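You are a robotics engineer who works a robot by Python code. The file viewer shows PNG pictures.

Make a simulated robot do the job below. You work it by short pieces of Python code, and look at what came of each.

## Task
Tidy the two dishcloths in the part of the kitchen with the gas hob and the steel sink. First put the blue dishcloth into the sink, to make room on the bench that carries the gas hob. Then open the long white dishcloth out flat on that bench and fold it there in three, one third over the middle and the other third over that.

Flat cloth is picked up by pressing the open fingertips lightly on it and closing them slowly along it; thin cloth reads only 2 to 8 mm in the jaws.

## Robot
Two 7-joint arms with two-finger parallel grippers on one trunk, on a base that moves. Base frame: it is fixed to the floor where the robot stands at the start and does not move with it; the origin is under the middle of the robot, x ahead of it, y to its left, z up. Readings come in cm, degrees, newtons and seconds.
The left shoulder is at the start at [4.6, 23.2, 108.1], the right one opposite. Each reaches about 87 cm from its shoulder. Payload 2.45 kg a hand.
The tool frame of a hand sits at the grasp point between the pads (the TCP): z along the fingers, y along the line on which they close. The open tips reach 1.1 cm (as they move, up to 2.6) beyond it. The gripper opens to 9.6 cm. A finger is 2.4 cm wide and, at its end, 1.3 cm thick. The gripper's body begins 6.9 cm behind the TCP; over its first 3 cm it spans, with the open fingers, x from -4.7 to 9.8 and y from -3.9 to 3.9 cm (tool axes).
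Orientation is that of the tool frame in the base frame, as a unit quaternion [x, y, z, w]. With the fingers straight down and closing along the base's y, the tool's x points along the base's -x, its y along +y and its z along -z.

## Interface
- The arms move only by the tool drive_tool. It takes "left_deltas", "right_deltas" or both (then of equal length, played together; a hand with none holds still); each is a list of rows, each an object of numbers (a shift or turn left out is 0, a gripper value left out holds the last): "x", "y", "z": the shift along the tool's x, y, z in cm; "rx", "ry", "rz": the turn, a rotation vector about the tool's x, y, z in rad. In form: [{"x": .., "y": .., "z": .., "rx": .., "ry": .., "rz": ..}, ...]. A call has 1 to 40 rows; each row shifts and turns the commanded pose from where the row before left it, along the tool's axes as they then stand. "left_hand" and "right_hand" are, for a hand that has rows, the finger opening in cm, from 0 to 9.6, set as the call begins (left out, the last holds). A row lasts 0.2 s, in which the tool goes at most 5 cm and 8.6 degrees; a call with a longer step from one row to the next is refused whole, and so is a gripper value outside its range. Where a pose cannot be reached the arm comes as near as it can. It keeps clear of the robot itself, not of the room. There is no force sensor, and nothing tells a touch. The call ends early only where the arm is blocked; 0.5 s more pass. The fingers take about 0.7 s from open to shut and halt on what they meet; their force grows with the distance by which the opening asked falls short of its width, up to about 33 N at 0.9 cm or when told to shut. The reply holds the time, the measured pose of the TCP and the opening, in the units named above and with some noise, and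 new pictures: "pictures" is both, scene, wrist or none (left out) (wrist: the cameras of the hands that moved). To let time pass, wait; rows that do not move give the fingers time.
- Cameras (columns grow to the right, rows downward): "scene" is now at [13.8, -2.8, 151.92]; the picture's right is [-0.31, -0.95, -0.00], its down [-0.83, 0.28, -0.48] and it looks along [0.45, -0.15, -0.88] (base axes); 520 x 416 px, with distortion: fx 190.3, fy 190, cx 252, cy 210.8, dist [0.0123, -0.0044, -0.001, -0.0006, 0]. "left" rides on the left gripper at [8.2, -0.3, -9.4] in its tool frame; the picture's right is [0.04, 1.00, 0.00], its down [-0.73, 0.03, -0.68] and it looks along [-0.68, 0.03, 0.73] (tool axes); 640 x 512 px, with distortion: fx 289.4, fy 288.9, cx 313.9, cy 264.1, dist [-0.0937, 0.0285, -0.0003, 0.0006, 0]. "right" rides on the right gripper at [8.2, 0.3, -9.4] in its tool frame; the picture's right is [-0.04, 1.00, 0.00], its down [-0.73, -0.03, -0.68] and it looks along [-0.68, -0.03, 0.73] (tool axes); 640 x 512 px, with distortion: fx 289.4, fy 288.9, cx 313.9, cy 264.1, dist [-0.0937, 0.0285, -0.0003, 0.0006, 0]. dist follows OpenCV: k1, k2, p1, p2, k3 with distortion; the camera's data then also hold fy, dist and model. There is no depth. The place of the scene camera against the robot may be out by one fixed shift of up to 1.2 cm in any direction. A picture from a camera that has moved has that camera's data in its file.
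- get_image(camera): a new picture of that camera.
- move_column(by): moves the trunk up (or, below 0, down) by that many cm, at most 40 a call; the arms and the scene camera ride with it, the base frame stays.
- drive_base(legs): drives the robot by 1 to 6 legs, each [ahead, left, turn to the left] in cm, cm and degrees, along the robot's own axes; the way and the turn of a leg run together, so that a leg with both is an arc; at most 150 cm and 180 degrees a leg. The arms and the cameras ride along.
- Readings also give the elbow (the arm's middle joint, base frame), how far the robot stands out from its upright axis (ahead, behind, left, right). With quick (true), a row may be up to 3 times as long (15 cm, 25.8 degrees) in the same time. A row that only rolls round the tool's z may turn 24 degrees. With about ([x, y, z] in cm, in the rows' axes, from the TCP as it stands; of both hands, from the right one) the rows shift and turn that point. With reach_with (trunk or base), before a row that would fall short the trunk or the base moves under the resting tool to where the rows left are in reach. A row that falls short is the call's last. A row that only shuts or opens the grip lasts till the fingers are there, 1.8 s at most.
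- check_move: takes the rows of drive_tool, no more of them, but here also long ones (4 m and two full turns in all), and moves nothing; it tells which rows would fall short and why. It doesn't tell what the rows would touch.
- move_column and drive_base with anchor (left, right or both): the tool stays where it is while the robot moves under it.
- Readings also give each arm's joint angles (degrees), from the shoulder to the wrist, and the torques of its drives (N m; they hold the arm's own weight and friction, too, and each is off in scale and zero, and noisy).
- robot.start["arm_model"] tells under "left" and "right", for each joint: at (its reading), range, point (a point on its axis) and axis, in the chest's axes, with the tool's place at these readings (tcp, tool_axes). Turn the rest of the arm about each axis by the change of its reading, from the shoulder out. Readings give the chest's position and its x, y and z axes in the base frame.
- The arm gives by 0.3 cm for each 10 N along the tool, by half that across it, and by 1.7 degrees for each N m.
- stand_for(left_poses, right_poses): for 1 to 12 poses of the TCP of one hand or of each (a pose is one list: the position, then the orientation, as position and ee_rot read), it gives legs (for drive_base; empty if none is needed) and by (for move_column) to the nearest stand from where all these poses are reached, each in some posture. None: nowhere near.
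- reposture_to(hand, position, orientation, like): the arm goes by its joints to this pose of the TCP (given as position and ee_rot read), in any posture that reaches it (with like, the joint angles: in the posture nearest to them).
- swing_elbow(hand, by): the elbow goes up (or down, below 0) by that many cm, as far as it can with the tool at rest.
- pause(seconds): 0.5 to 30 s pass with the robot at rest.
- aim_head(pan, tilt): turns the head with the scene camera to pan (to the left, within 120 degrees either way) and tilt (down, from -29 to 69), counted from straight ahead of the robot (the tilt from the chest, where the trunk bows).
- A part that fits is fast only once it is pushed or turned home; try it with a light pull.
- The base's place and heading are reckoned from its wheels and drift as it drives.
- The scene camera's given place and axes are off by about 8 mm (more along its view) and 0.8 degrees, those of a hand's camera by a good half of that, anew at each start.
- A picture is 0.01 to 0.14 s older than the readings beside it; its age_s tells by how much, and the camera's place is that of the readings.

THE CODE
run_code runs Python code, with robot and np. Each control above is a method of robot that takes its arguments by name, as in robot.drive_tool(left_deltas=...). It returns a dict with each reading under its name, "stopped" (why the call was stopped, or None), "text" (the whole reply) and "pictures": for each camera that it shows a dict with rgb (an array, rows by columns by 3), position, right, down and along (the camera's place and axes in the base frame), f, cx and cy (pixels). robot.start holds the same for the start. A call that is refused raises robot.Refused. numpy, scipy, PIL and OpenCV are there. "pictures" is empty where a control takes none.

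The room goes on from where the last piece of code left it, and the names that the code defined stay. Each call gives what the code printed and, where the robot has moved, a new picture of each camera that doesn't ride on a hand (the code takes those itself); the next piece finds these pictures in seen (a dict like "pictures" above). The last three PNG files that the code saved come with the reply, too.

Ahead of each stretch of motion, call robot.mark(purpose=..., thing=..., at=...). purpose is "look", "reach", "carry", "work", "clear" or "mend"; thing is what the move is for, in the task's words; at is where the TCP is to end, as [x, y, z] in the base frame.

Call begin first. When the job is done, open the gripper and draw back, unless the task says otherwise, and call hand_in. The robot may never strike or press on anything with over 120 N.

Request:
begin()

```text
The code runs in /workdir/runs/start0.
time_s: 0.0
left_position: [45.12, -3.76, 106.24]
left_ee_rot: [0.0, 1.0, 0.001, -0.001]
left_finger_gap: 9.6
left_joint angles: [109.9, 9.1, -73.5, 88.0, -77.6, 108.4, -97.3]
left_joint torques: [19.73, 1.68, 6.54, 1.26, 0.11, 0.15, -0.05]
left_elbow: [37.89, 25.88, 116.49]
right_position: [33.47, -37.58, 105.79]
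right_ee_rot: [-0.001, 1.0, 0.0, -0.001]
right_finger_gap: 9.6
right_joint angles: [121.2, 80.4, -79.8, 123.3, -66.6, 115.4, -131.5]
right_joint torques: [9.0, -4.81, 7.46, -1.98, 0.04, 0.0, -0.07]
right_elbow: [12.24, -56.66, 111.98]
trunk travel left (down, up): [-25.0, 31.7]
robot x, y, heading: [0.2, -0.29, 0.1]
stands out: [49.8, 27.5, 32.3, 63.9]
chest position: [3.01, -0.25, 108.19]
chest axes: [[0.9916, 0.0003, -0.1291], [0.0, 1.0, 0.0027], [0.1291, -0.0027, 0.9916]]
head pan, tilt: [-18.3, 61.2]
at 0 s; pictures: scene
```

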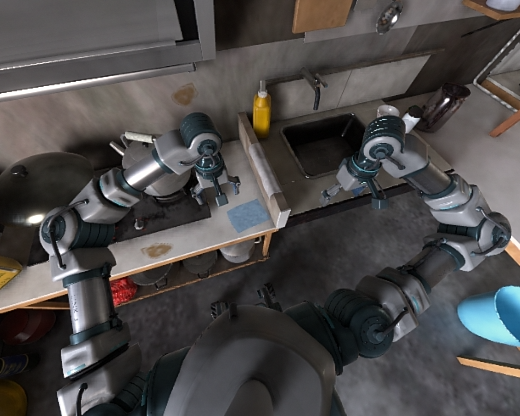

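```python
from PIL import Image
import cv2, json
print({k:v for k,v in robot.start.items() if k not in ('pictures','text')})
def save(p,name,s=1):
    im=Image.fromarray(p['rgb'])
    if s!=1: im=im.resize((int(im.width*s),int(im.height*s)),Image.LANCZOS)
    im.save(name)
P={}
for c in ['scene','left','right']:
    r=robot.get_image(camera=c)
    P[c]=r['pictures'][c]
    print({k:v for k,v in P[c].items() if k!='rgb'})
save(P['scene'],'scene.png',3); save(P['left'],'left.png',2); save(P['right'],'right.png',2)
```

```text
{'stopped': None, 'time_s': 0.0, 'left_position': [45.12, -3.76, 106.24], 'left_ee_rot': [0.0, 1.0, 0.001, -0.001], 'left_finger_gap': 9.6, 'left_joint angles': [109.9, 9.1, -73.5, 88.0, -77.6, 108.4, -97.3], 'left_joint torques': [19.73, 1.68, 6.54, 1.26, 0.11, 0.15, -0.05], 'left_elbow': [37.89, 25.88, 116.49], 'right_position': [33.47, -37.58, 105.79], 'right_ee_rot': [-0.001, 1.0, 0.0, -0.001], 'right_finger_gap': 9.6, 'right_joint angles': [121.2, 80.4, -79.8, 123.3, -66.6, 115.4, -131.5], 'right_joint torques': [9.0, -4.81, 7.46, -1.98, 0.04, 0.0, -0.07], 'right_elbow': [12.24, -56.66, 111.98], 'trunk travel left (down, up)': [-25.0, 31.7], 'robot x, y, heading': [0.2, -0.29, 0.1], 'stands out': [49.8, 27.5, 32.3, 63.9], 'chest position': [3.01, -0.25, 108.19], 'chest axes': [[0.9916, 0.0003, -0.1291], [0.0, 1.0, 0.0027], [0.1291, -0.0027, 0.9916]], 'head pan, tilt': [-18.3, 61.2], 'arm_model': {'left': {'at': [109.94, 9.11, -73.52, 87.97, -77.57, 108.41, -97.27], 'range': [[-66.0, 170.0], [-23.0, 147.0], [-147.0, 147.0], [2.0, 144.0], [-164.0, 164.0], [-115.0, 115.0], [-172.0, 172.0]], 'point': [[1.56, 16.43, 0.04], [1.56, 23.53, 0.02], [11.1, 25.17, 3.52], [33.5, 26.1, 12.67], [37.1, 17.16, 17.04], [38.76, -3.08, 24.22], [39.49, -3.11, 18.77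]], 'axis': [[-0.0003, -1.0, 0.0027], [-0.3449, 0.0026, 0.9387], [-0.9269, -0.1589, -0.3401], [0.3727, -0.2826, -0.8839], [-0.0772, 0.9398, -0.333], [0.9833, 0.127, 0.1305], [-0.1321, 0.0043, 0.9912]], 'slides': [False, False, False, False, False, False, False], 'tcp': [41.49, -3.17, 3.74], 'tool_axes': [[-0.9912, -0.0005, -0.1321], [0.0001, 1.0, -0.0043], [0.1321, -0.0043, -0.9912]]}, 'right': {'at': [121.18, 80.37, -79.81, 123.3, -66.65, 115.35, -131.52], 'range': [[-66.0, 170.0], [-23.0, 147.0], [-147.0, 147.0], [2.0, 144.0], [-164.0, 164.0], [-115.0, 115.0], [-172.0, 172.0]], 'point': [[1.55, -15.85, 0.13], [1.54, -22.95, 0.14], [3.01, -33.1, 1.07], [8.67, -56.27, 5.22], [15.7, -51.61, 11.61], [27.27, -36.96, 22.36], [27.99, -36.99, 16.91]], 'axis': [[-0.0003, -1.0, 0.0027], [0.5212, -0.0025, -0.8534], [0.1424, -0.9857, 0.0898], [-0.6619, -0.0274, 0.7491], [0.5369, 0.68, 0.4993], [-0.7426, 0.6618, -0.1028], [0.1319, -0.006, -0.9912]], 'slides': [False, False, False, False, False, False, False], 'tcp': [29.99, -37.08, 1.89], 'tool_axes': [[-0.9913, -0.0013, -0.1319], [-0.0005, 1.0, -0.0061], [0.1319, -0.006, -0.9912]]}}}
{'position': array([ 13.8 ,  -2.8 , 151.92]), 'right': array([-0.3138, -0.9495, -0.0013]), 'down': array([-0.8337,  0.2762, -0.4783]), 'along': array([ 0.4545, -0.149 , -0.8782]), 'f': 190.3, 'cx': 252.0, 'cy': 210.8, 'fy': 190.0, 'dist': array([ 0.0123, -0.0044, -0.001 , -0.0006,  0.    ]), 'model': 'radial', 'age_s': 0.019}
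{'position': array([ 36.96,  -4.19, 115.67]), 'right': array([-4.160e-02,  9.992e-01,  1.000e-04]), 'down': array([0.7352, 0.0305, 0.6772]), 'along': array([ 0.6766,  0.0283, -0.7358]), 'f': 289.4, 'cx': 313.9, 'cy': 264.1, 'fy': 288.9, 'dist': array([-0.0937,  0.0285, -0.0003,  0.0006,  0.    ]), 'model': 'radial', 'age_s': 0.05}
{'position': array([ 25.33, -37.49, 115.15]), 'right': array([3.670e-02, 9.994e-01, 9.000e-04]), 'down': array([ 0.7338, -0.0275,  0.6788]), 'along': array([ 0.6784, -0.0243, -0.7343]), 'f': 289.4, 'cx': 313.9, 'cy': 264.1, 'fy': 288.9, 'dist': array([-0.0937,  0.0285, -0.0003,  0.0006,  0.    ]), 'model': 'radial', 'age_s': 0.043}
at 0 s; pictures: scene.png, left.png, right.png
```

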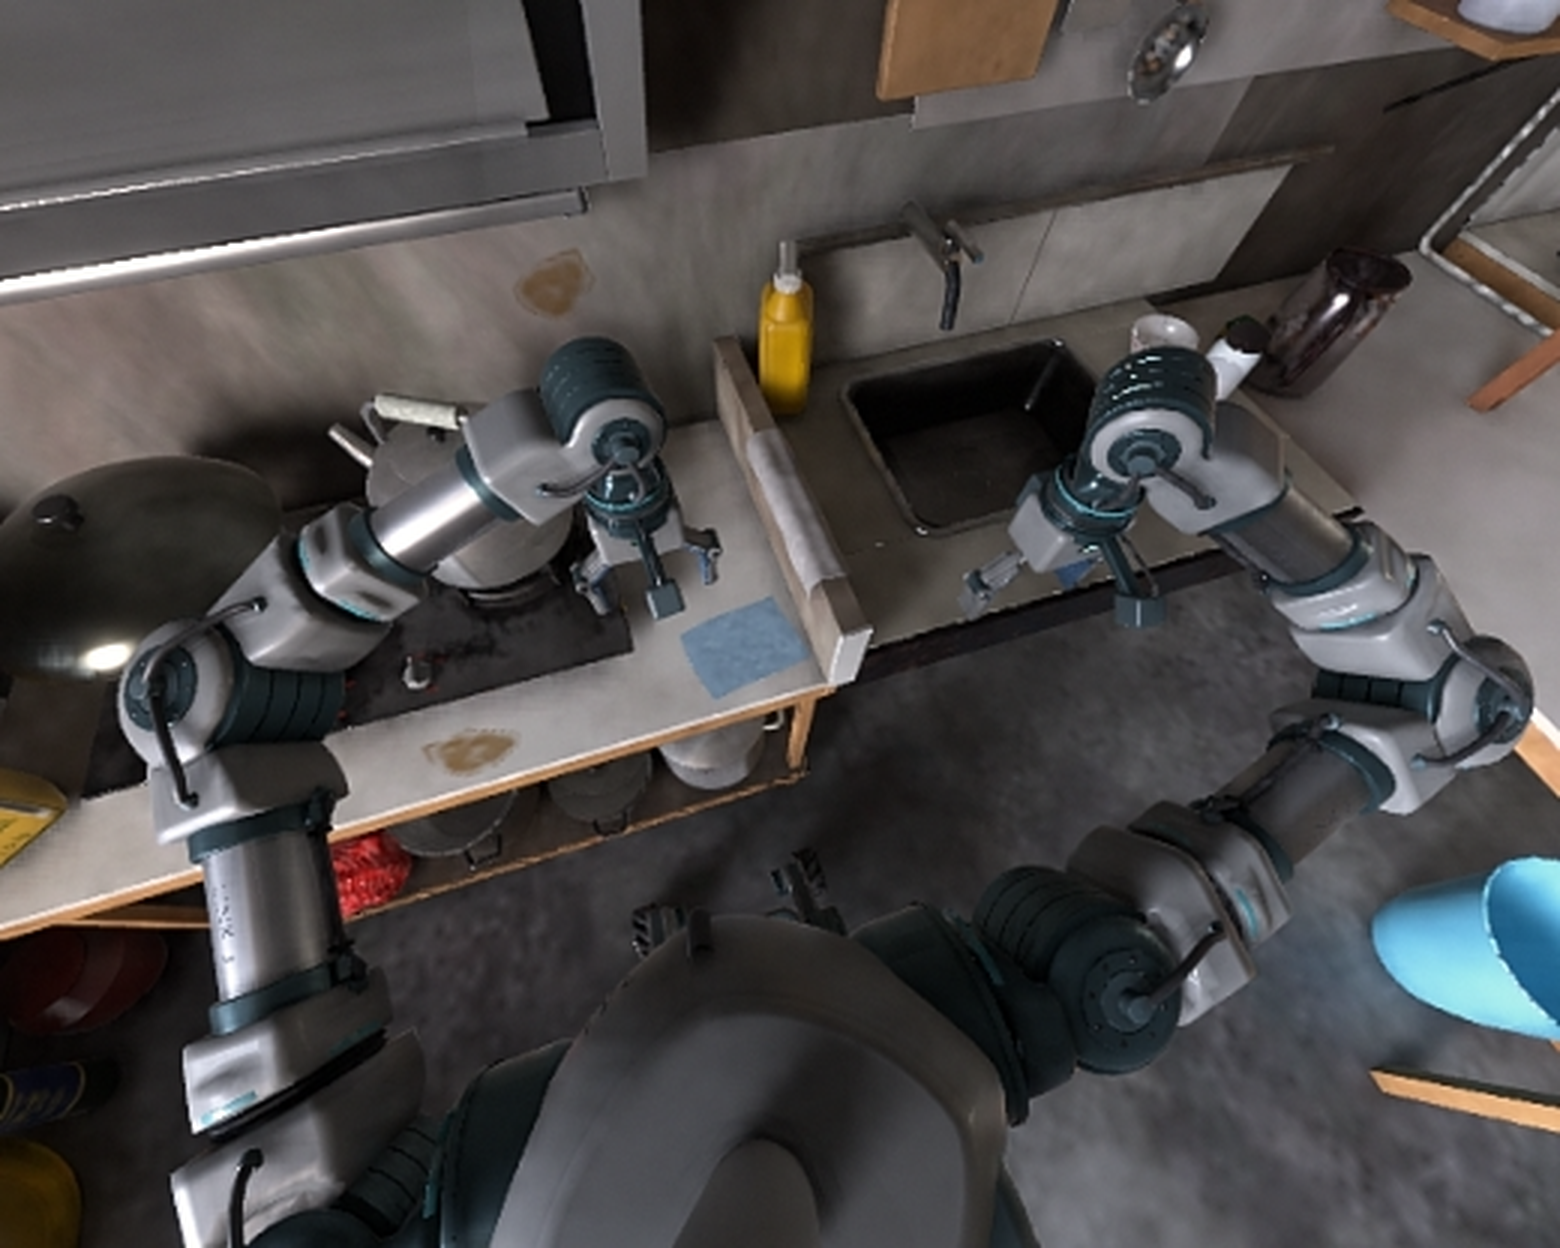

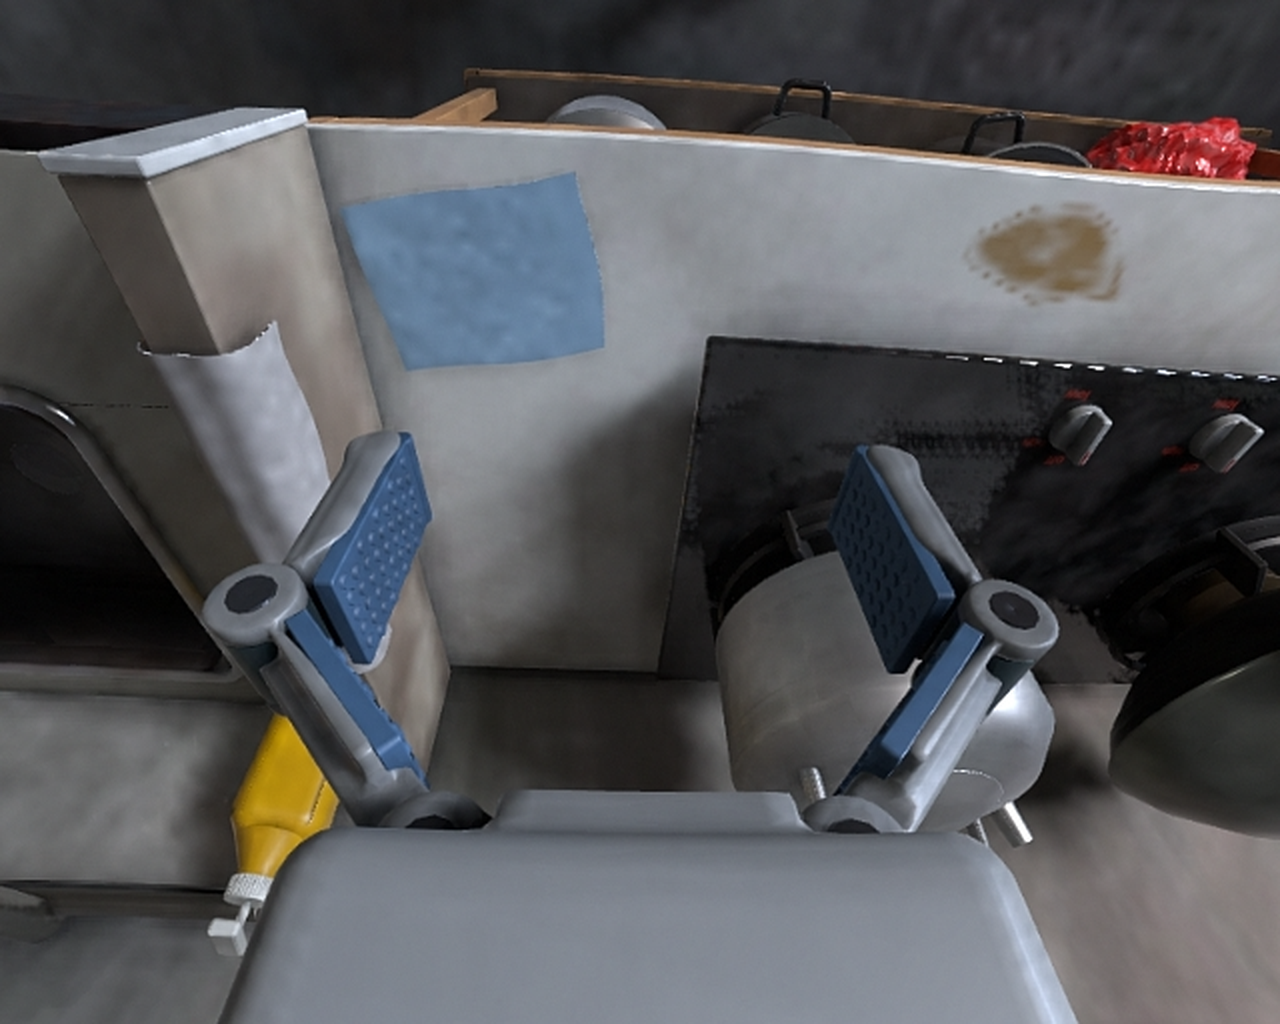

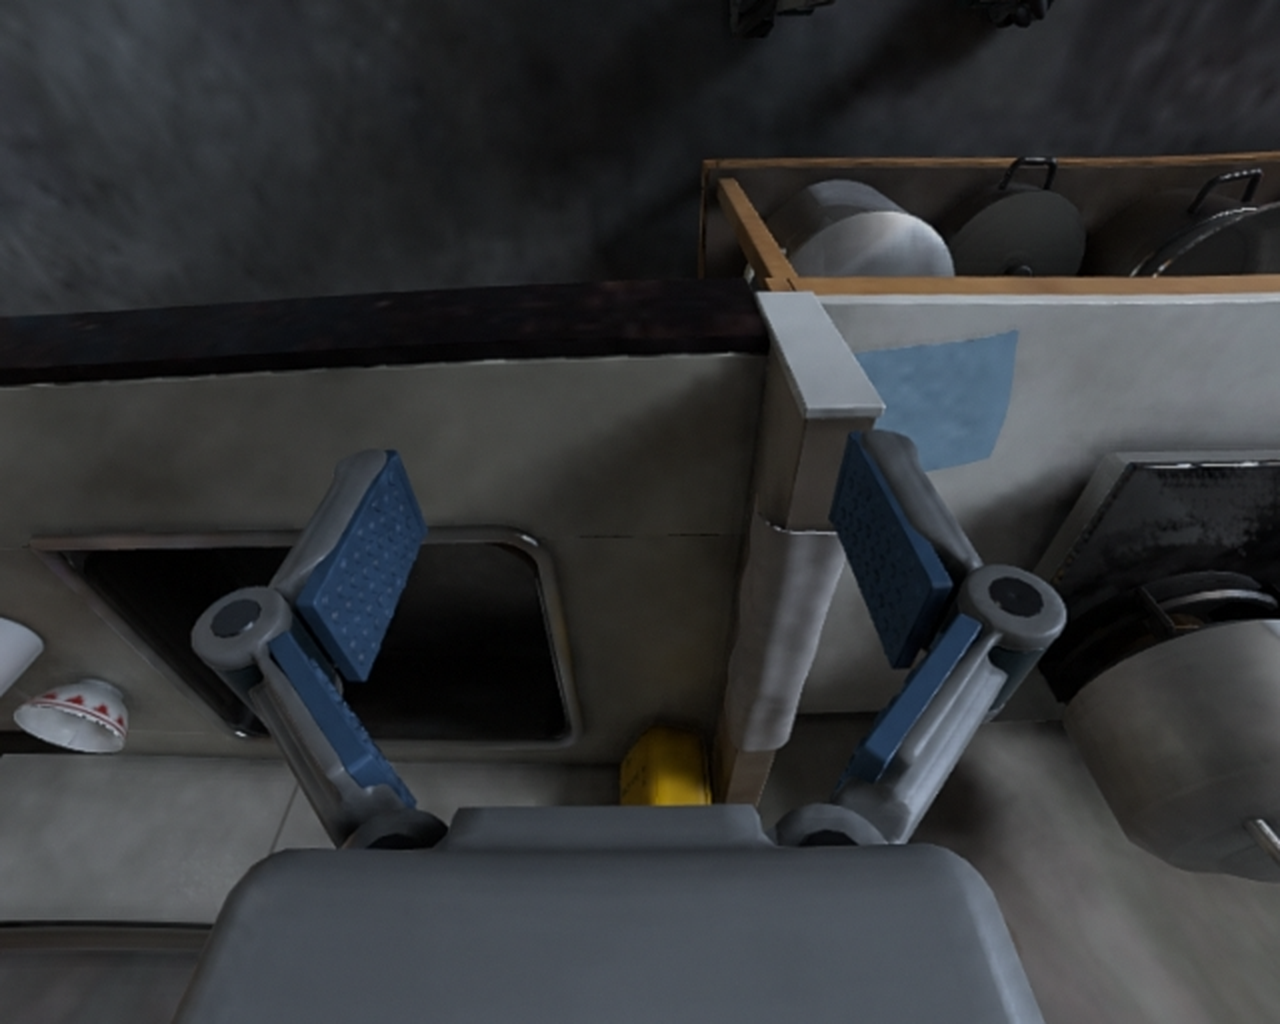

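```python
def Kd(p):
    return np.array([[p['f'],0,p['cx']],[0,p.get('fy',p['f']),p['cy']],[0,0,1.]]), np.array(p['dist'],float)
def ray(p,uv):
    K,d=Kd(p)
    n=cv2.undistortPointsIter(np.array([[uv]],float),K,d,None,None,(cv2.TERM_CRITERIA_COUNT|cv2.TERM_CRITERIA_EPS,100,1e-9))[0,0]
    v=n[0]*np.array(p['right'])+n[1]*np.array(p['down'])+np.array(p['along'])
    return np.array(p['position'],float), v/np.linalg.norm(v)
def onz(p,uv,z):
    o,v=ray(p,uv); return o+v*(z-o[2])/v[2]
def onplane(p,uv,ax,val):
    o,v=ray(p,uv); return o+v*(val-o[ax])/v[ax]
def proj(p,X):
    K,d=Kd(p); X=np.atleast_2d(np.array(X,float))-p['position']
    R=np.array([p['right'],p['down'],p['along']])
    c=X@R.T
    return cv2.projectPoints(c,np.zeros(3),np.zeros(3),K,d)[0][:,0]
def tri(*obs):
    A=np.zeros((3,3));b=np.zeros(3);rs=[]
    for p,uv in obs:
        o,v=ray(p,uv);M=np.eye(3)-np.outer(v,v);A+=M;b+=M@o;rs.append((o,M))
    X=np.linalg.solve(A,b)
    return X.round(2),[round(float(np.linalg.norm(M@(X-o))),2) for o,M in rs]
def crop(p,box,s,name,gain=1.0,grid=20):
    x0,y0,x1,y1=box
    a=np.clip(p['rgb'][y0:y1,x0:x1].astype(float)*gain,0,255).astype(np.uint8)
    a=cv2.resize(a,None,fx=s,fy=s,interpolation=cv2.INTER_CUBIC)
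    if grid:
        for x in range((x0//grid+1)*grid,x1,grid):
            X=int((x-x0+.5)*s); cv2.line(a,(X,0),(X,10),(255,255,0),1); cv2.putText(a,str(x),(X-12,22),0,.4,(255,255,0),1)
        for y in range((y0//grid+1)*grid,y1,grid):
            Y=int((y-y0+.5)*s); cv2.line(a,(0,Y),(10,Y),(255,255,0),1); cv2.putText(a,str(y),(12,Y+4),0,.4,(255,255,0),1)
    Image.fromarray(a).save(name)
P0=dict(P)
crop(P['scene'],(190,90,330,250),7,'a.png',1.2,10)
crop(P['left'],(0,30,380,380),3,'b.png',1.2)
crop(P['right'],(330,120,640,420),4,'c.png',1.6)
```

```text
at 0 s; pictures: a.png, b.png, c.png
```

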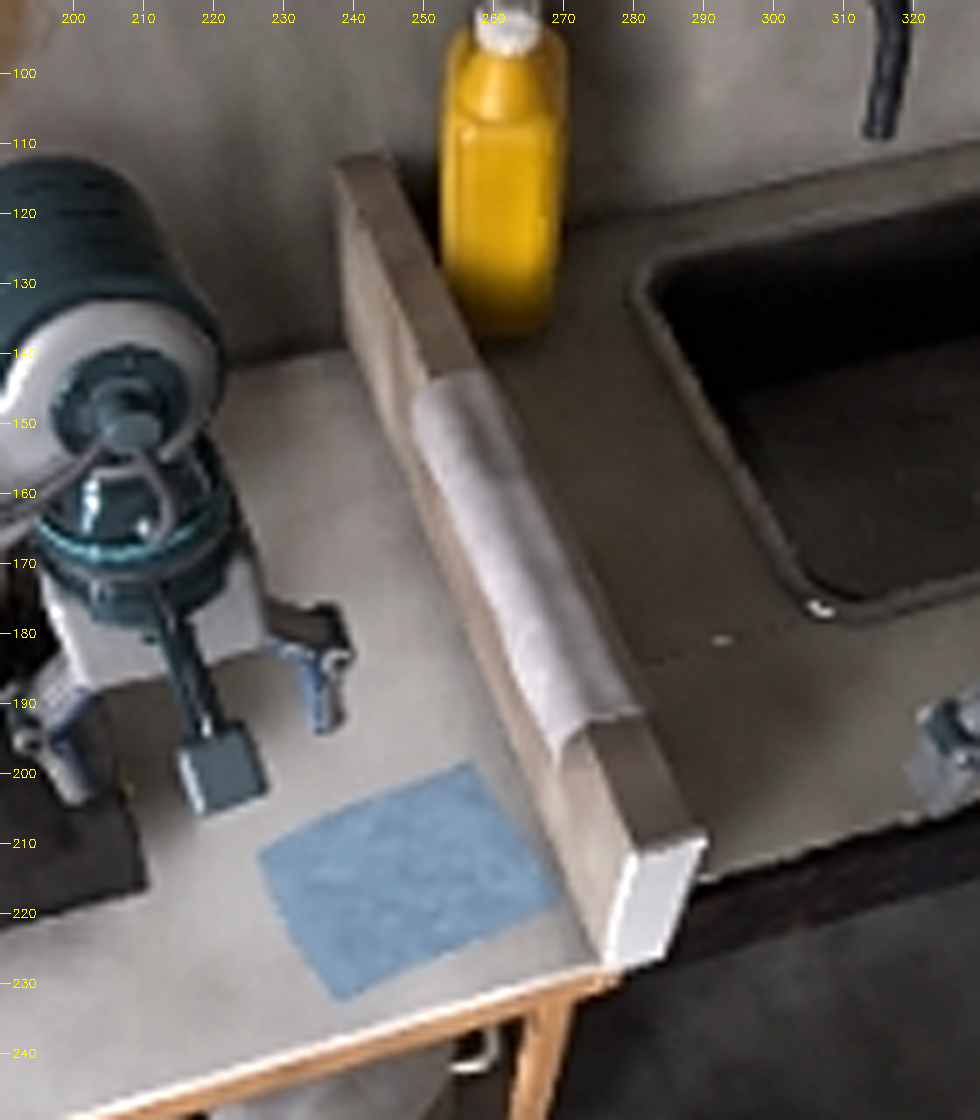

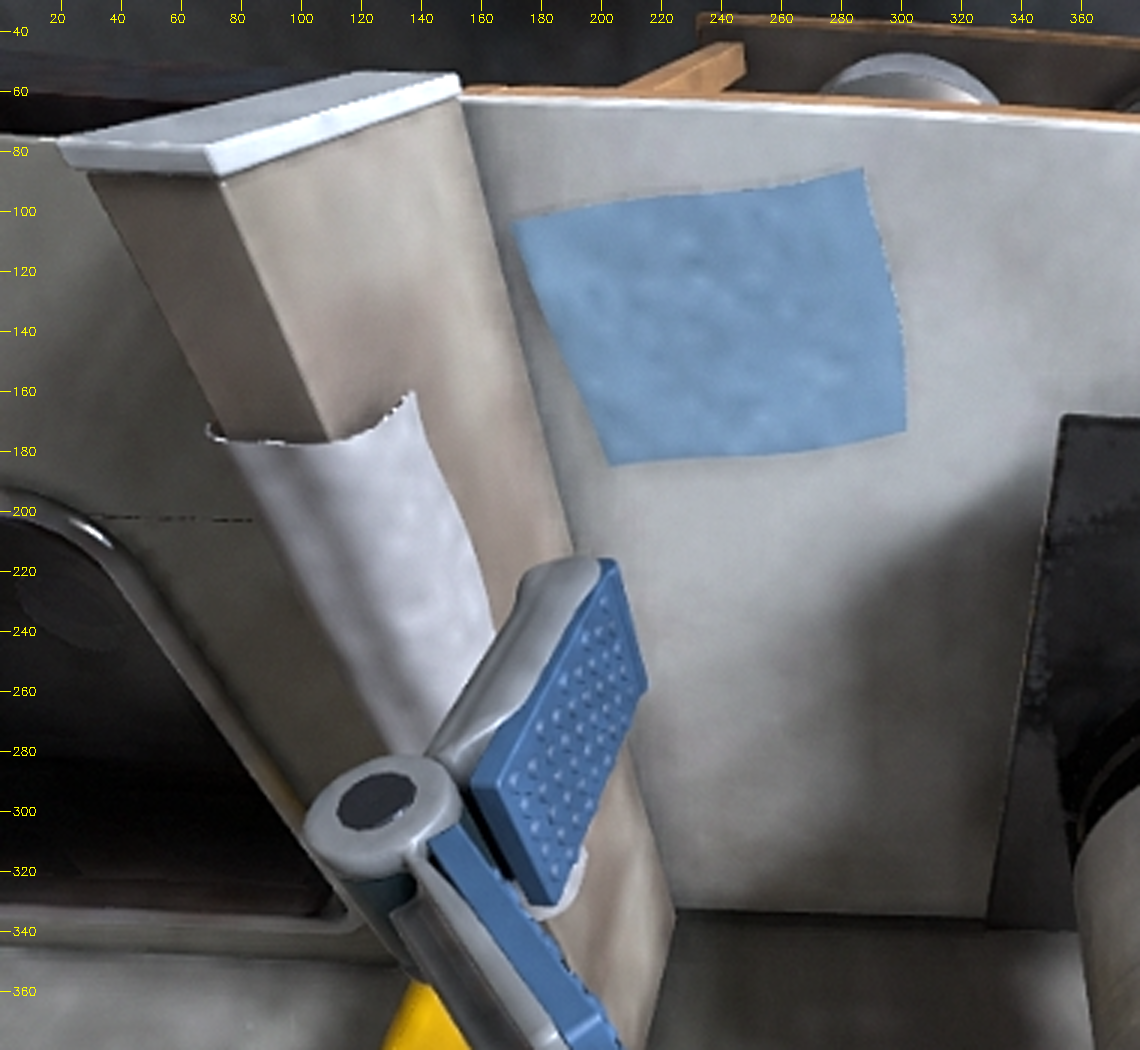

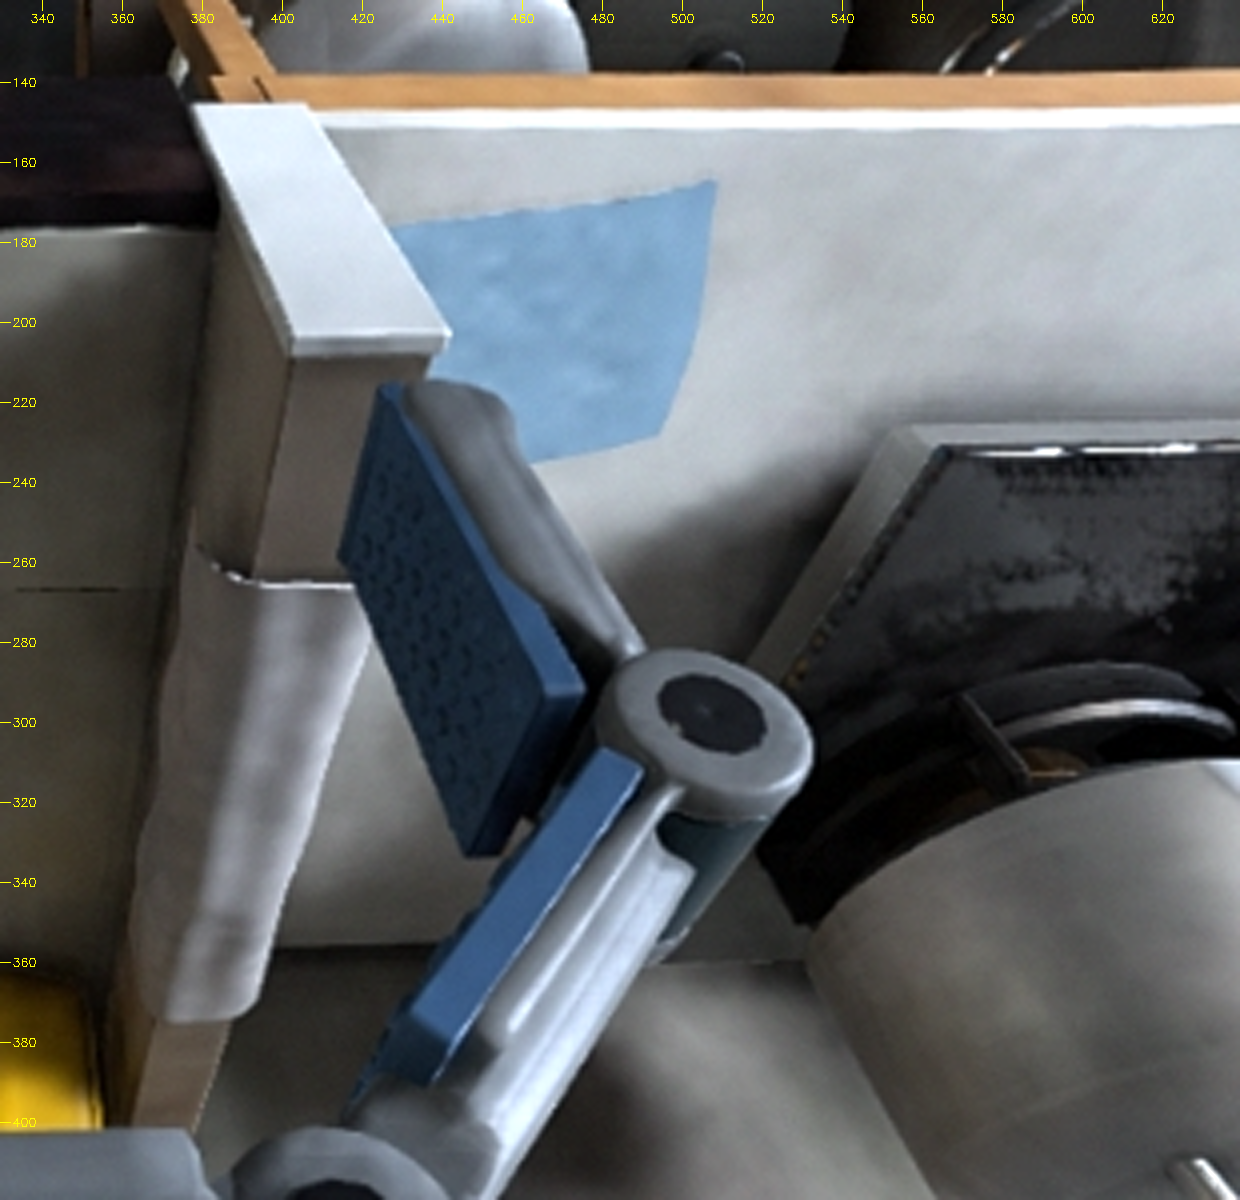

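```python
S,L,R_=P0['scene'],P0['left'],P0['right']
pts={
'blue NL':[(S,(238.4,232.4)),(L,(287.2,85.8)),(R_,(508.8,164.8))],
'blue FL':[(S,(226.4,211.6)),(L,(301.5,172.8)),(R_,(494.8,228))],
'blue FR':[(S,(256.8,198.4)),(L,(202.8,184.5))],
'blue NR':[(S,(269.2,218.5)),(L,(170.8,103.5))],
'div TL':[(S,(280.5,211.2)),(L,(69.2,78.5)),(R_,(442.3,202.5))],
'div TR':[(S,(290.4,209.2)),(L,(18.8,77.2)),(R_,(402,203.8))],
'div BL':[(S,(275.9,227)),(L,(152.5,54.5)),(R_,(405.8,145.3))],
'hob NR top':[(S,(210.6,216.4)),(L,(353.5,168.2)),(R_,(565.8,231.3))],
'back':[(S,(239,139.5)),(L,(224.8,332.8))],
'white NL':[(S,(269,198.8)),(L,(137.2,159.8))],
}
for k,v in pts.items():
    print(k,tri(*v), tri(*v[1:]) if len(v)>2 else '')
```

```text
blue NL (array([45.11, -7.24, 72.78]), [1.07, 0.42, 0.67]) (array([44.65, -7.36, 72.47]), [0.12, 0.12])
blue FL (array([57.37, -4.93, 72.6 ]), [0.83, 0.48, 0.48]) (array([56.77, -5.25, 72.86]), [0.15, 0.15])
blue FR (array([ 56.59, -19.11,  78.95]), [0.33, 0.33]) 
blue NR (array([ 45.96, -21.11,  78.18]), [0.08, 0.08]) 
div TL (array([ 41.97, -24.08,  88.76]), [1.02, 0.54, 0.58]) (array([ 41.48, -24.45,  88.68]), [0.07, 0.07])
div TR (array([ 41.97, -28.29,  88.54]), [0.94, 0.56, 0.5]) (array([ 41.56, -28.74,  88.6 ]), [0.04, 0.04])
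div BL (array([ 41.98, -24.15,  72.89]), [1.37, 0.56, 0.85]) (array([ 41.4 , -24.43,  72.42]), [0.09, 0.09])
hob NR top (array([53.25,  2.15, 79.51]), [0.92, 0.56, 0.52]) (array([52.58,  1.67, 79.79]), [0.16, 0.16])
back (array([102.55, -24.52,  72.73]), [0.6, 0.6]) 
white NL (array([ 48.9 , -21.25,  88.92]), [0.45, 0.45])
at 0 s; pictures: none, as the robot has not moved
```

```python
ZB=72.5
for n,uv in [('blue NL',(287.2,85.8)),('FL',(301.5,172.8)),('FR',(202.8,184.5)),('NR',(170.8,103.5)),('back',(224.8,332.8)),('back hob',(329,335)),('front',(250,64)),('front2',(600,94))]:
    print(n,onz(L,uv,ZB).round(1))
for n,uv in [('hob base NR',(558,226)),('hob base',(517,284)),('back',(400,356)),('back2',(440,355.5))]:
    print(n,onz(R_,uv,ZB).round(1))
print('white on top, left cam')
for uv in [(69,172),(75,176),(90,177),(109,176.5),(125,171),(137,160),(163,240),(195,315),(180,336)]:
    print(uv,onz(L,uv,88.7).round(1),onplane(L,uv,1,-24).round(1))
print('white, right cam')
for uv in [(378,248),(379,256),(393,265.5),(417,266),(370,374),(387,374),(393,368),(362,352)]:
    print(uv,onz(R_,uv,88.7).round(1),onplane(R_,uv,1,-29.2).round(1))
crop(P['left'],(50,140,220,350),6,'b.png',1.2,10)
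crop(P['right'],(345,235,435,390),8,'c.png',1.8,10)
crop(P['scene'],(240,135,295,210),14,'a.png',1.2,5)
```

```text
blue NL [44.8 -7.4 72.5]
FL [57.1 -5.3 72.5]
FR [ 59.6 -21.5  72.5]
NR [ 47.3 -23.6  72.5]
back [102.3 -25.   72.5]
back hob [101.9   2.5  72.5]
front [ 42.4 -12.1  72.5]
front2 [43.  35.6 72.5]
hob base NR [56.7  7.4 72.5]
hob base [72.6  6.4 72.5]
back [102.2 -15.2  72.5]
back2 [102.8  -3.1  72.5]
white on top, left cam
(69, 172) [ 49.9 -28.9  88.7] [ 47.3 -24.   94.1]
(75, 176) [ 50.4 -28.5  88.7] [ 47.9 -24.   93.7]
(90, 177) [ 50.4 -26.9  88.7] [ 48.7 -24.   92.1]
(109, 176.5) [ 50.4 -24.8  88.7] [ 49.9 -24.   89.7]
(125, 171) [ 49.7 -22.8  88.7] [ 50.6 -24.   87. ]
(137, 160) [ 48.6 -21.1  88.7] [ 50.5 -24.   84.1]
(163, 240) [ 58.6 -21.5  88.7] [ 61.7 -24.   84.8]
(195, 315) [ 73.2 -21.1  88.7] [ 79.5 -24.   84. ]
(180, 336) [ 79.3 -25.2  88.7] [ 76.9 -24.   90.2]
white, right cam
(378, 248) [ 47.4 -30.7  88.7] [ 52.1 -29.2  83.1]
(379, 256) [ 48.7 -30.4  88.7] [ 52.6 -29.2  84.3]
(393, 265.5) [ 50.4 -28.4  88.7] [ 48.2 -29.2  91. ]
(417, 266) [ 50.6 -25.3  88.7] [ 42.5 -29.2  97.1]
(370, 374) [ 79.7 -28.4  88.7] [ 75.  -29.2  91. ]
(387, 374) [ 80.  -25.   88.7] [ 61.6 -29.2  97.6]
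(393, 368) [ 77.5 -24.2  88.7] [ 57.9 -29.2  98.6]
(362, 352) [ 71.2 -30.7  88.7] [ 81.2 -29.2  82.9]
at 0 s; pictures: b.png, c.png, a.png
```

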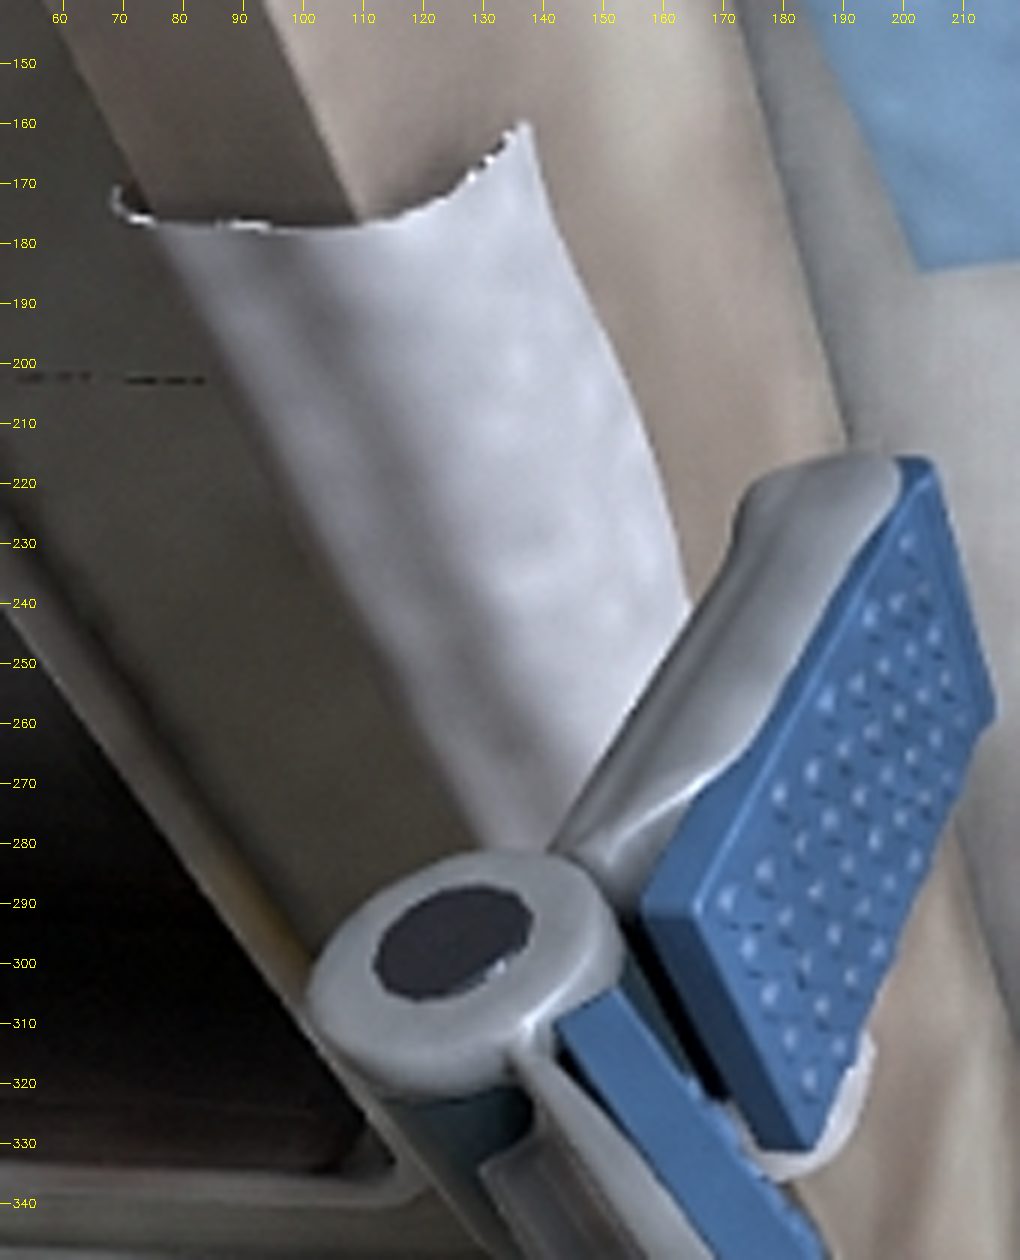

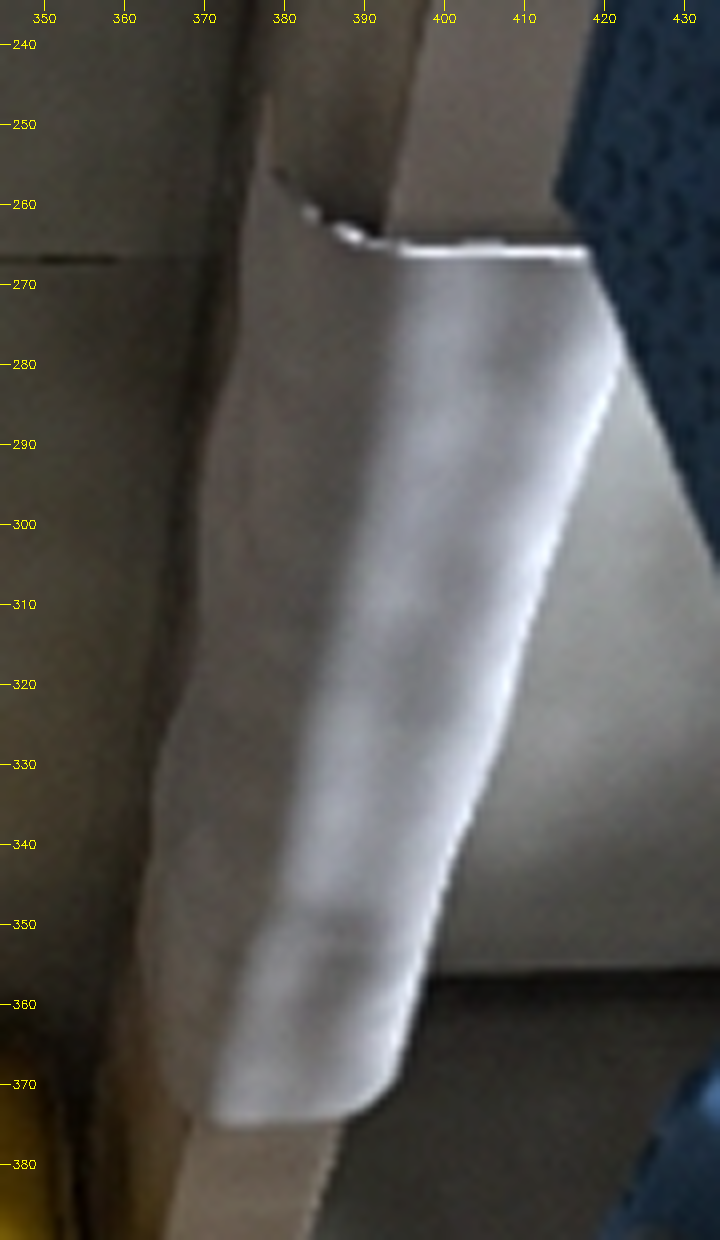

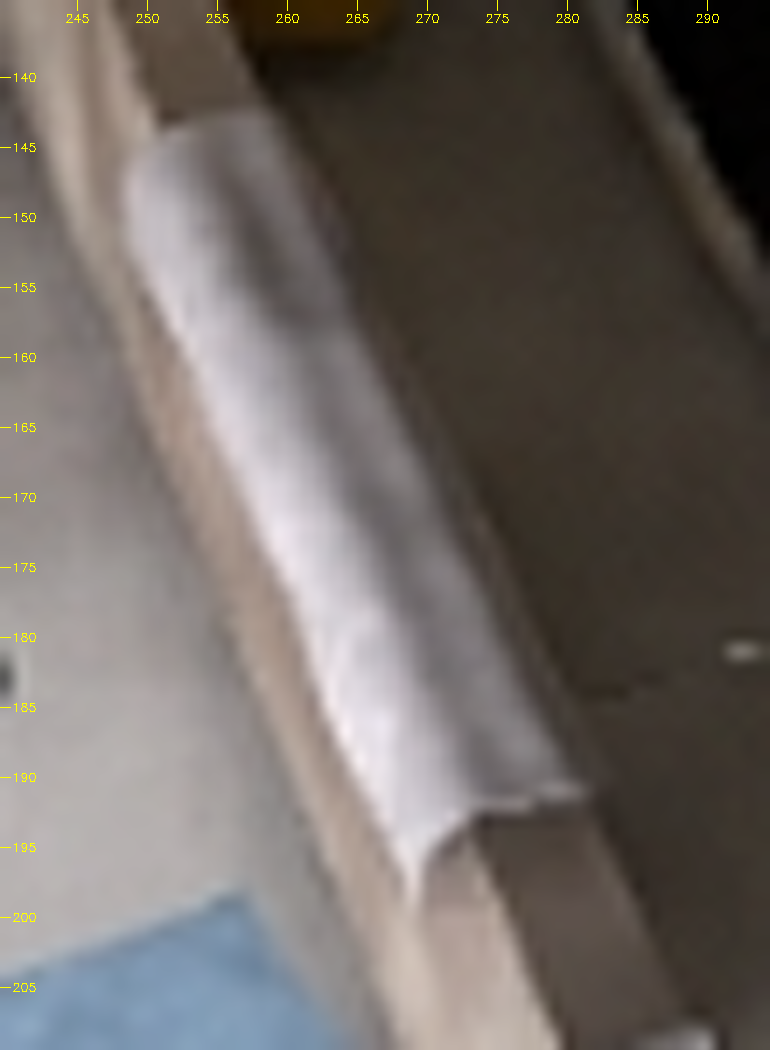

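```python
from scipy.spatial.transform import Rotation as Rot
from scipy.optimize import least_squares
# refine scene cam against hand-cam points
kn=[((44.7,-7.36,72.5),(238.4,232.4)),((57,-5.3,72.5),(226.4,211.6)),((59.6,-21.5,72.5),(256.8,198.4)),((47.3,-23.6,72.5),(269.2,218.5)),
((41.48,-24.45,88.68),(280.5,211.2)),((41.56,-28.74,88.6),(290.4,209.2)),((41.4,-24.43,72.42),(275.9,227)),((52.58,1.67,79.79),(210.6,216.4)),((102.3,-25,72.5),(239,139.5)),
((50.4,-24.8,88.7),(273,192)),((80,-25,88.7),(251,143.5))]
def adj(p,x):
    q=dict(p);Rr=Rot.from_rotvec(x[3:])
    q['position']=p['position']+x[:3]
    for k in('right','down','along'): q[k]=Rr.apply(p[k])
    return q
def res(x):
    q=adj(S,x)
    return np.r_[(proj(q,[k[0] for k in kn])-np.array([k[1] for k in kn])).ravel()/0.6, x[:3]/0.8, x[3:]/np.radians(0.7)]
sol=least_squares(res,np.zeros(6)); print(sol.x[:3],np.degrees(sol.x[3:]),np.round(res(sol.x)*.6,1))
S2=adj(S,sol.x)
print('white NL',tri((S2,(269,198.8)),(L,(137.2,159.8))))
print('sink near-left',tri((S2,(307,177)),(R_,(268,268)),(L,(32,207))))
print('sink far-left',tri((S2,(281,130)),(R_,(286,369)),(L,(117,338))))
print('sink far-right',tri((S2,(353,113)),(R_,(122,368))))
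for uv in [(215,60),(195,63),(0,103),(215,0),(175,0),(180,42)]:
    print('hood',uv,[onplane(S2,uv,0,x).round(0) for x in (102,90,75,60)])
print('tap tip',[onplane(S2,(315,109),0,x).round(0) for x in (90,85,80,75)], 'base',onplane(S2,(303,68),0,102).round(0))
crop(S,(270,50,420,200),7,'a.png',1.8,10)
crop(S,(0,0,260,220),4,'b.png',1.3,20)
crop(R_,(0,240,380,480),3,'c.png',2.0,20)
```

```text
[-1.48041719 -0.14657722  0.73686725] [-0.31023147  0.20196334 -0.05398482] [-0.6  0.5  0.  -0.3 -0.1 -0.4  0.2 -0.6  0.1  0.3  0.4 -0.9 -0.2  1.4
  0.7 -0.   0.  -0.2 -0.1  0.7 -0.5 -0.5 -1.1 -0.1  0.6 -0.3  0.2 -0. ]
white NL (array([ 50.07, -23.28,  85.26]), [0.05, 0.05])
sink near-left (array([ 59.98, -47.03,  78.78]), [0.44, 0.42, 0.54])
sink far-left (array([ 93.68, -47.11,  80.35]), [0.38, 0.24, 0.51])
sink far-right (array([ 91.94, -90.86,  81.47]), [1.06, 1.06])
hood (215, 60) [array([102., -17., 114.]), array([ 90., -15., 119.]), array([ 75., -13., 126.]), array([ 60., -11., 132.])]
hood (195, 63) [array([102.,  -9., 114.]), array([ 90.,  -8., 119.]), array([ 75.,  -7., 126.]), array([ 60.,  -6., 132.])]
hood (0, 103) [array([102.,  60., 111.]), array([ 90.,  52., 117.]), array([ 75.,  41., 124.]), array([ 60.,  31., 131.])]
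hood (215, 0) [array([102., -20., 130.]), array([ 90., -18., 133.]), array([ 75., -15., 137.]), array([ 60., -12., 141.])]
hood (175, 0) [array([102.,  -8., 131.]), array([ 90.,  -7., 134.]), array([ 75.,  -6., 138.]), array([ 60.,  -5., 141.])]
hood (180, 42) [array([102.,  -6., 121.]), array([ 90.,  -5., 125.]), array([ 75.,  -5., 130.]), array([ 60.,  -4., 136.])]
tap tip [array([ 90., -63.,  92.]), array([ 85., -59.,  95.]), array([ 80., -55.,  99.]), array([ 75., -51., 103.])] base [102. -58. 105.]
at 0 s; pictures: a.png, b.png, c.png
```

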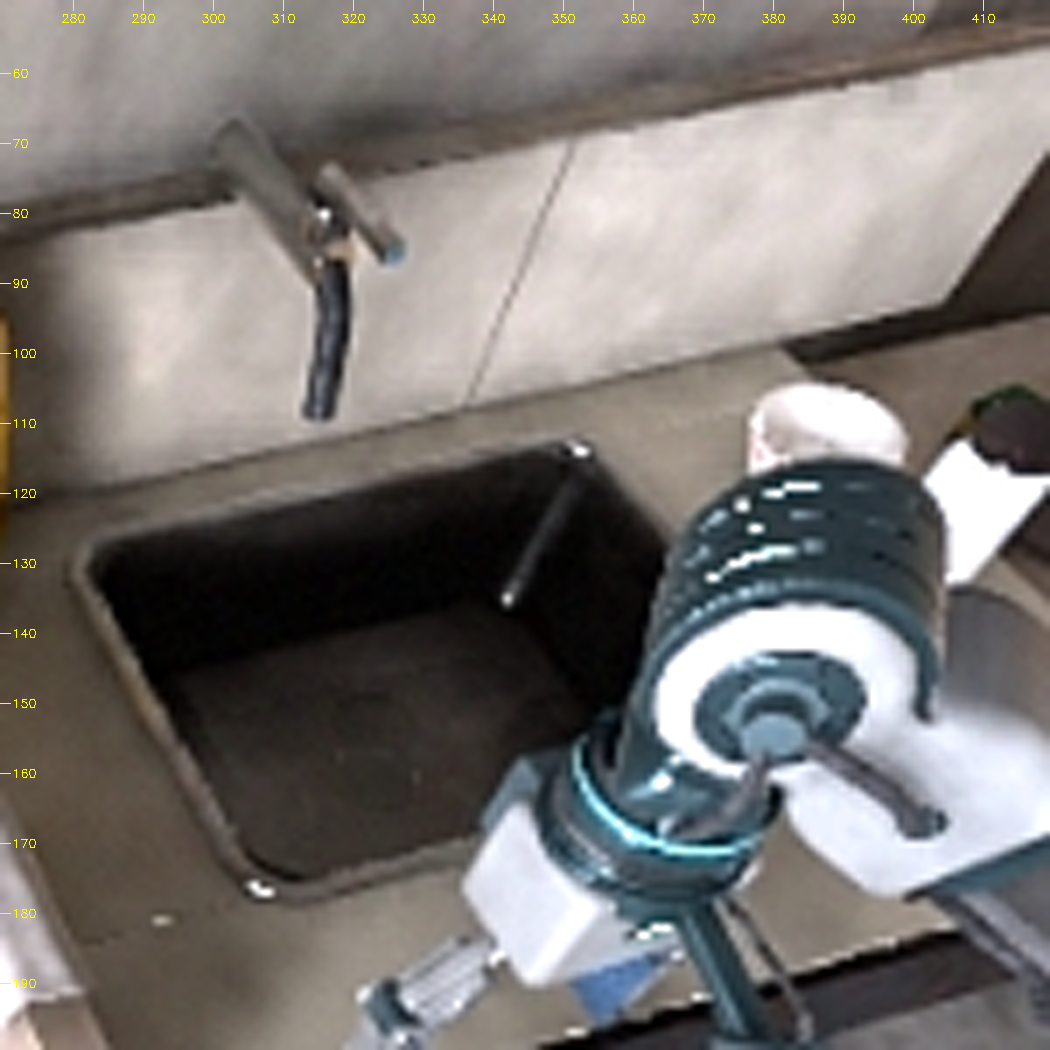

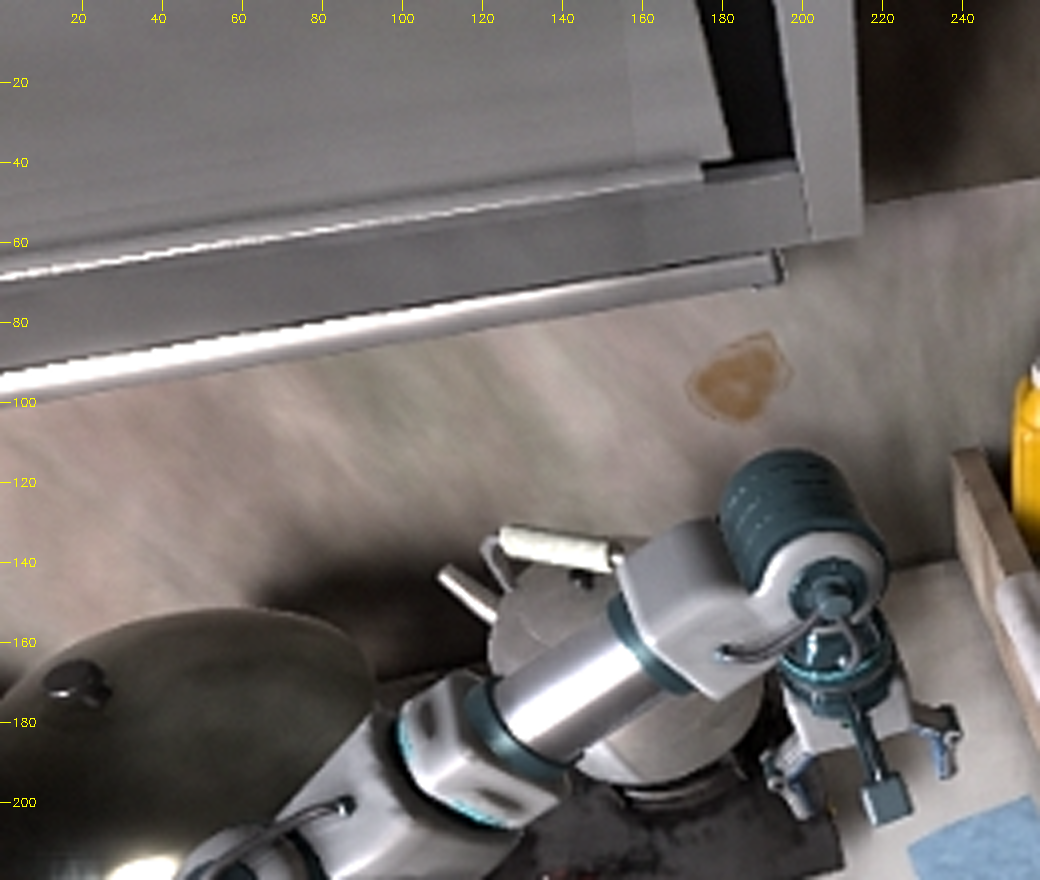

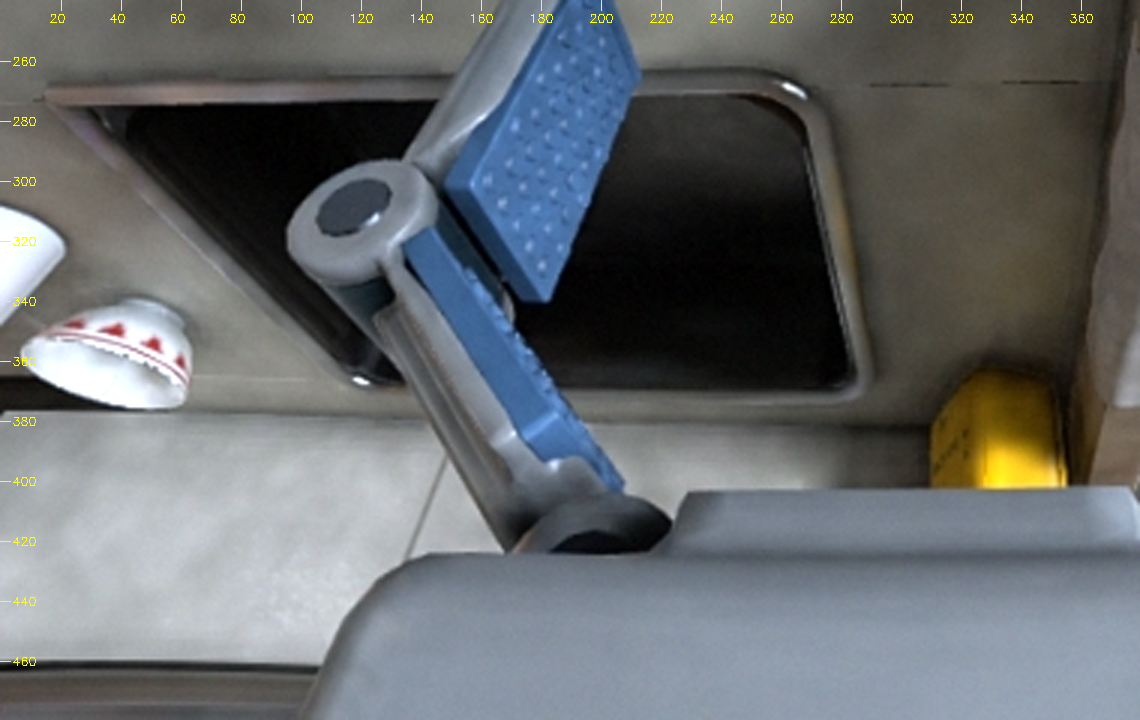

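```python
AM=robot.start['arm_model']
def fk(hand,q,full=False):
    m=AM[hand]; Rm=np.eye(3); t=np.zeros(3); pts=[]
    for i in range(7):
        a=np.array(m['axis'][i]);a=a/np.linalg.norm(a);p=np.array(m['point'][i])
        pts.append(Rm@p+t)
        Ri=Rot.from_rotvec(a*np.radians(q[i]-m['at'][i])).as_matrix()
        t=Rm@(p-Ri@p)+t; Rm=Rm@Ri
    pos=Rm@np.array(m['tcp'])+t; ax=Rm@np.array(m['tool_axes']).T
    return (pos,ax,np.array(pts)) if full else (pos,ax)
def chest(r): return np.array(r['chest position']),np.array(r['chest axes']).T
cp,cR=chest(robot.start)
for h in('left','right'):
    p,a,pts=fk(h,robot.start[h+'_joint angles'],True); print(h,(cp+cR@p).round(1),(cR@a).round(2).tolist(),(cp+pts@cR.T).round(1).tolist())
def ori(yaw,tilt=0,roll=0):
    # yaw: direction of tool x; tilt: fingers lean toward +x (deg); roll: fingers lean toward +y
    x=np.array([np.cos(np.radians(yaw)),np.sin(np.radians(yaw)),0]);z=np.array([0,0,-1.]);y=np.cross(z,x)
    return Rot.from_rotvec([np.radians(roll),0,0])*Rot.from_rotvec([0,-np.radians(tilt),0])*Rot.from_matrix(np.c_[x,y,z])
def pose(p,R): return [float(v) for v in p]+[float(v) for v in R.as_quat()]
print(ori(90,30).as_matrix().round(2))
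for hand in ('right','left'):
  for yaw in (90,270):
    ps=[pose((52,-14.5,75),ori(yaw)),pose((52,-26.6,91),ori(yaw)),pose((74,-11.5,103),ori(yaw,30)),pose((46,-11.5,75),ori(yaw)),pose((75,-11.5,75),ori(yaw)),pose((66,-11.5,77),ori(yaw,-25))]
    if hand=='right': ps.append(pose((70,-57,72),ori(yaw,15)))
    try:
        r=robot.stand_for(**{hand+'_poses':ps}); print(hand,yaw,r['text'])
    except Exception as e: print(hand,yaw,e)
```

```text
left [ 44.6  -3.4 106.5] [[-1.0, 0.0, 0.0], [0.0, 1.0, -0.0], [-0.0, -0.0, -1.0]] [[4.6, 16.2, 108.1], [4.6, 23.3, 108.1], [14.5, 24.9, 110.3], [37.9, 25.8, 116.5], [42.0, 16.9, 120.3], [44.6, -3.4, 127.2], [44.6, -3.4, 121.7]]
right [ 33.  -37.3 106.1] [[-1.0, -0.0, 0.0], [-0.0, 1.0, -0.0], [-0.0, -0.0, -1.0]] [[4.6, -16.1, 108.1], [4.6, -23.2, 108.1], [6.1, -33.4, 108.8], [12.3, -56.5, 112.1], [20.1, -51.9, 117.5], [32.9, -37.3, 126.8], [32.9, -37.3, 121.3]]
[[ 0.    0.87  0.5 ]
 [ 1.    0.    0.  ]
 [ 0.    0.5  -0.87]]
right 90 legs: [[7.5, -7.5, 0.0], [0.0, 0.0, 15.0]]
by: -20.0
right 270 legs: [[7.5, -7.5, 0.0], [0.0, 0.0, 15.0]]
by: -20.0
left 90 legs: [[15.0, -15.0, 0.0]]
by: -20.0
left 270 legs: [[15.0, -15.0, 0.0]]
by: -20.0
at 0 s; pictures: scene
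```

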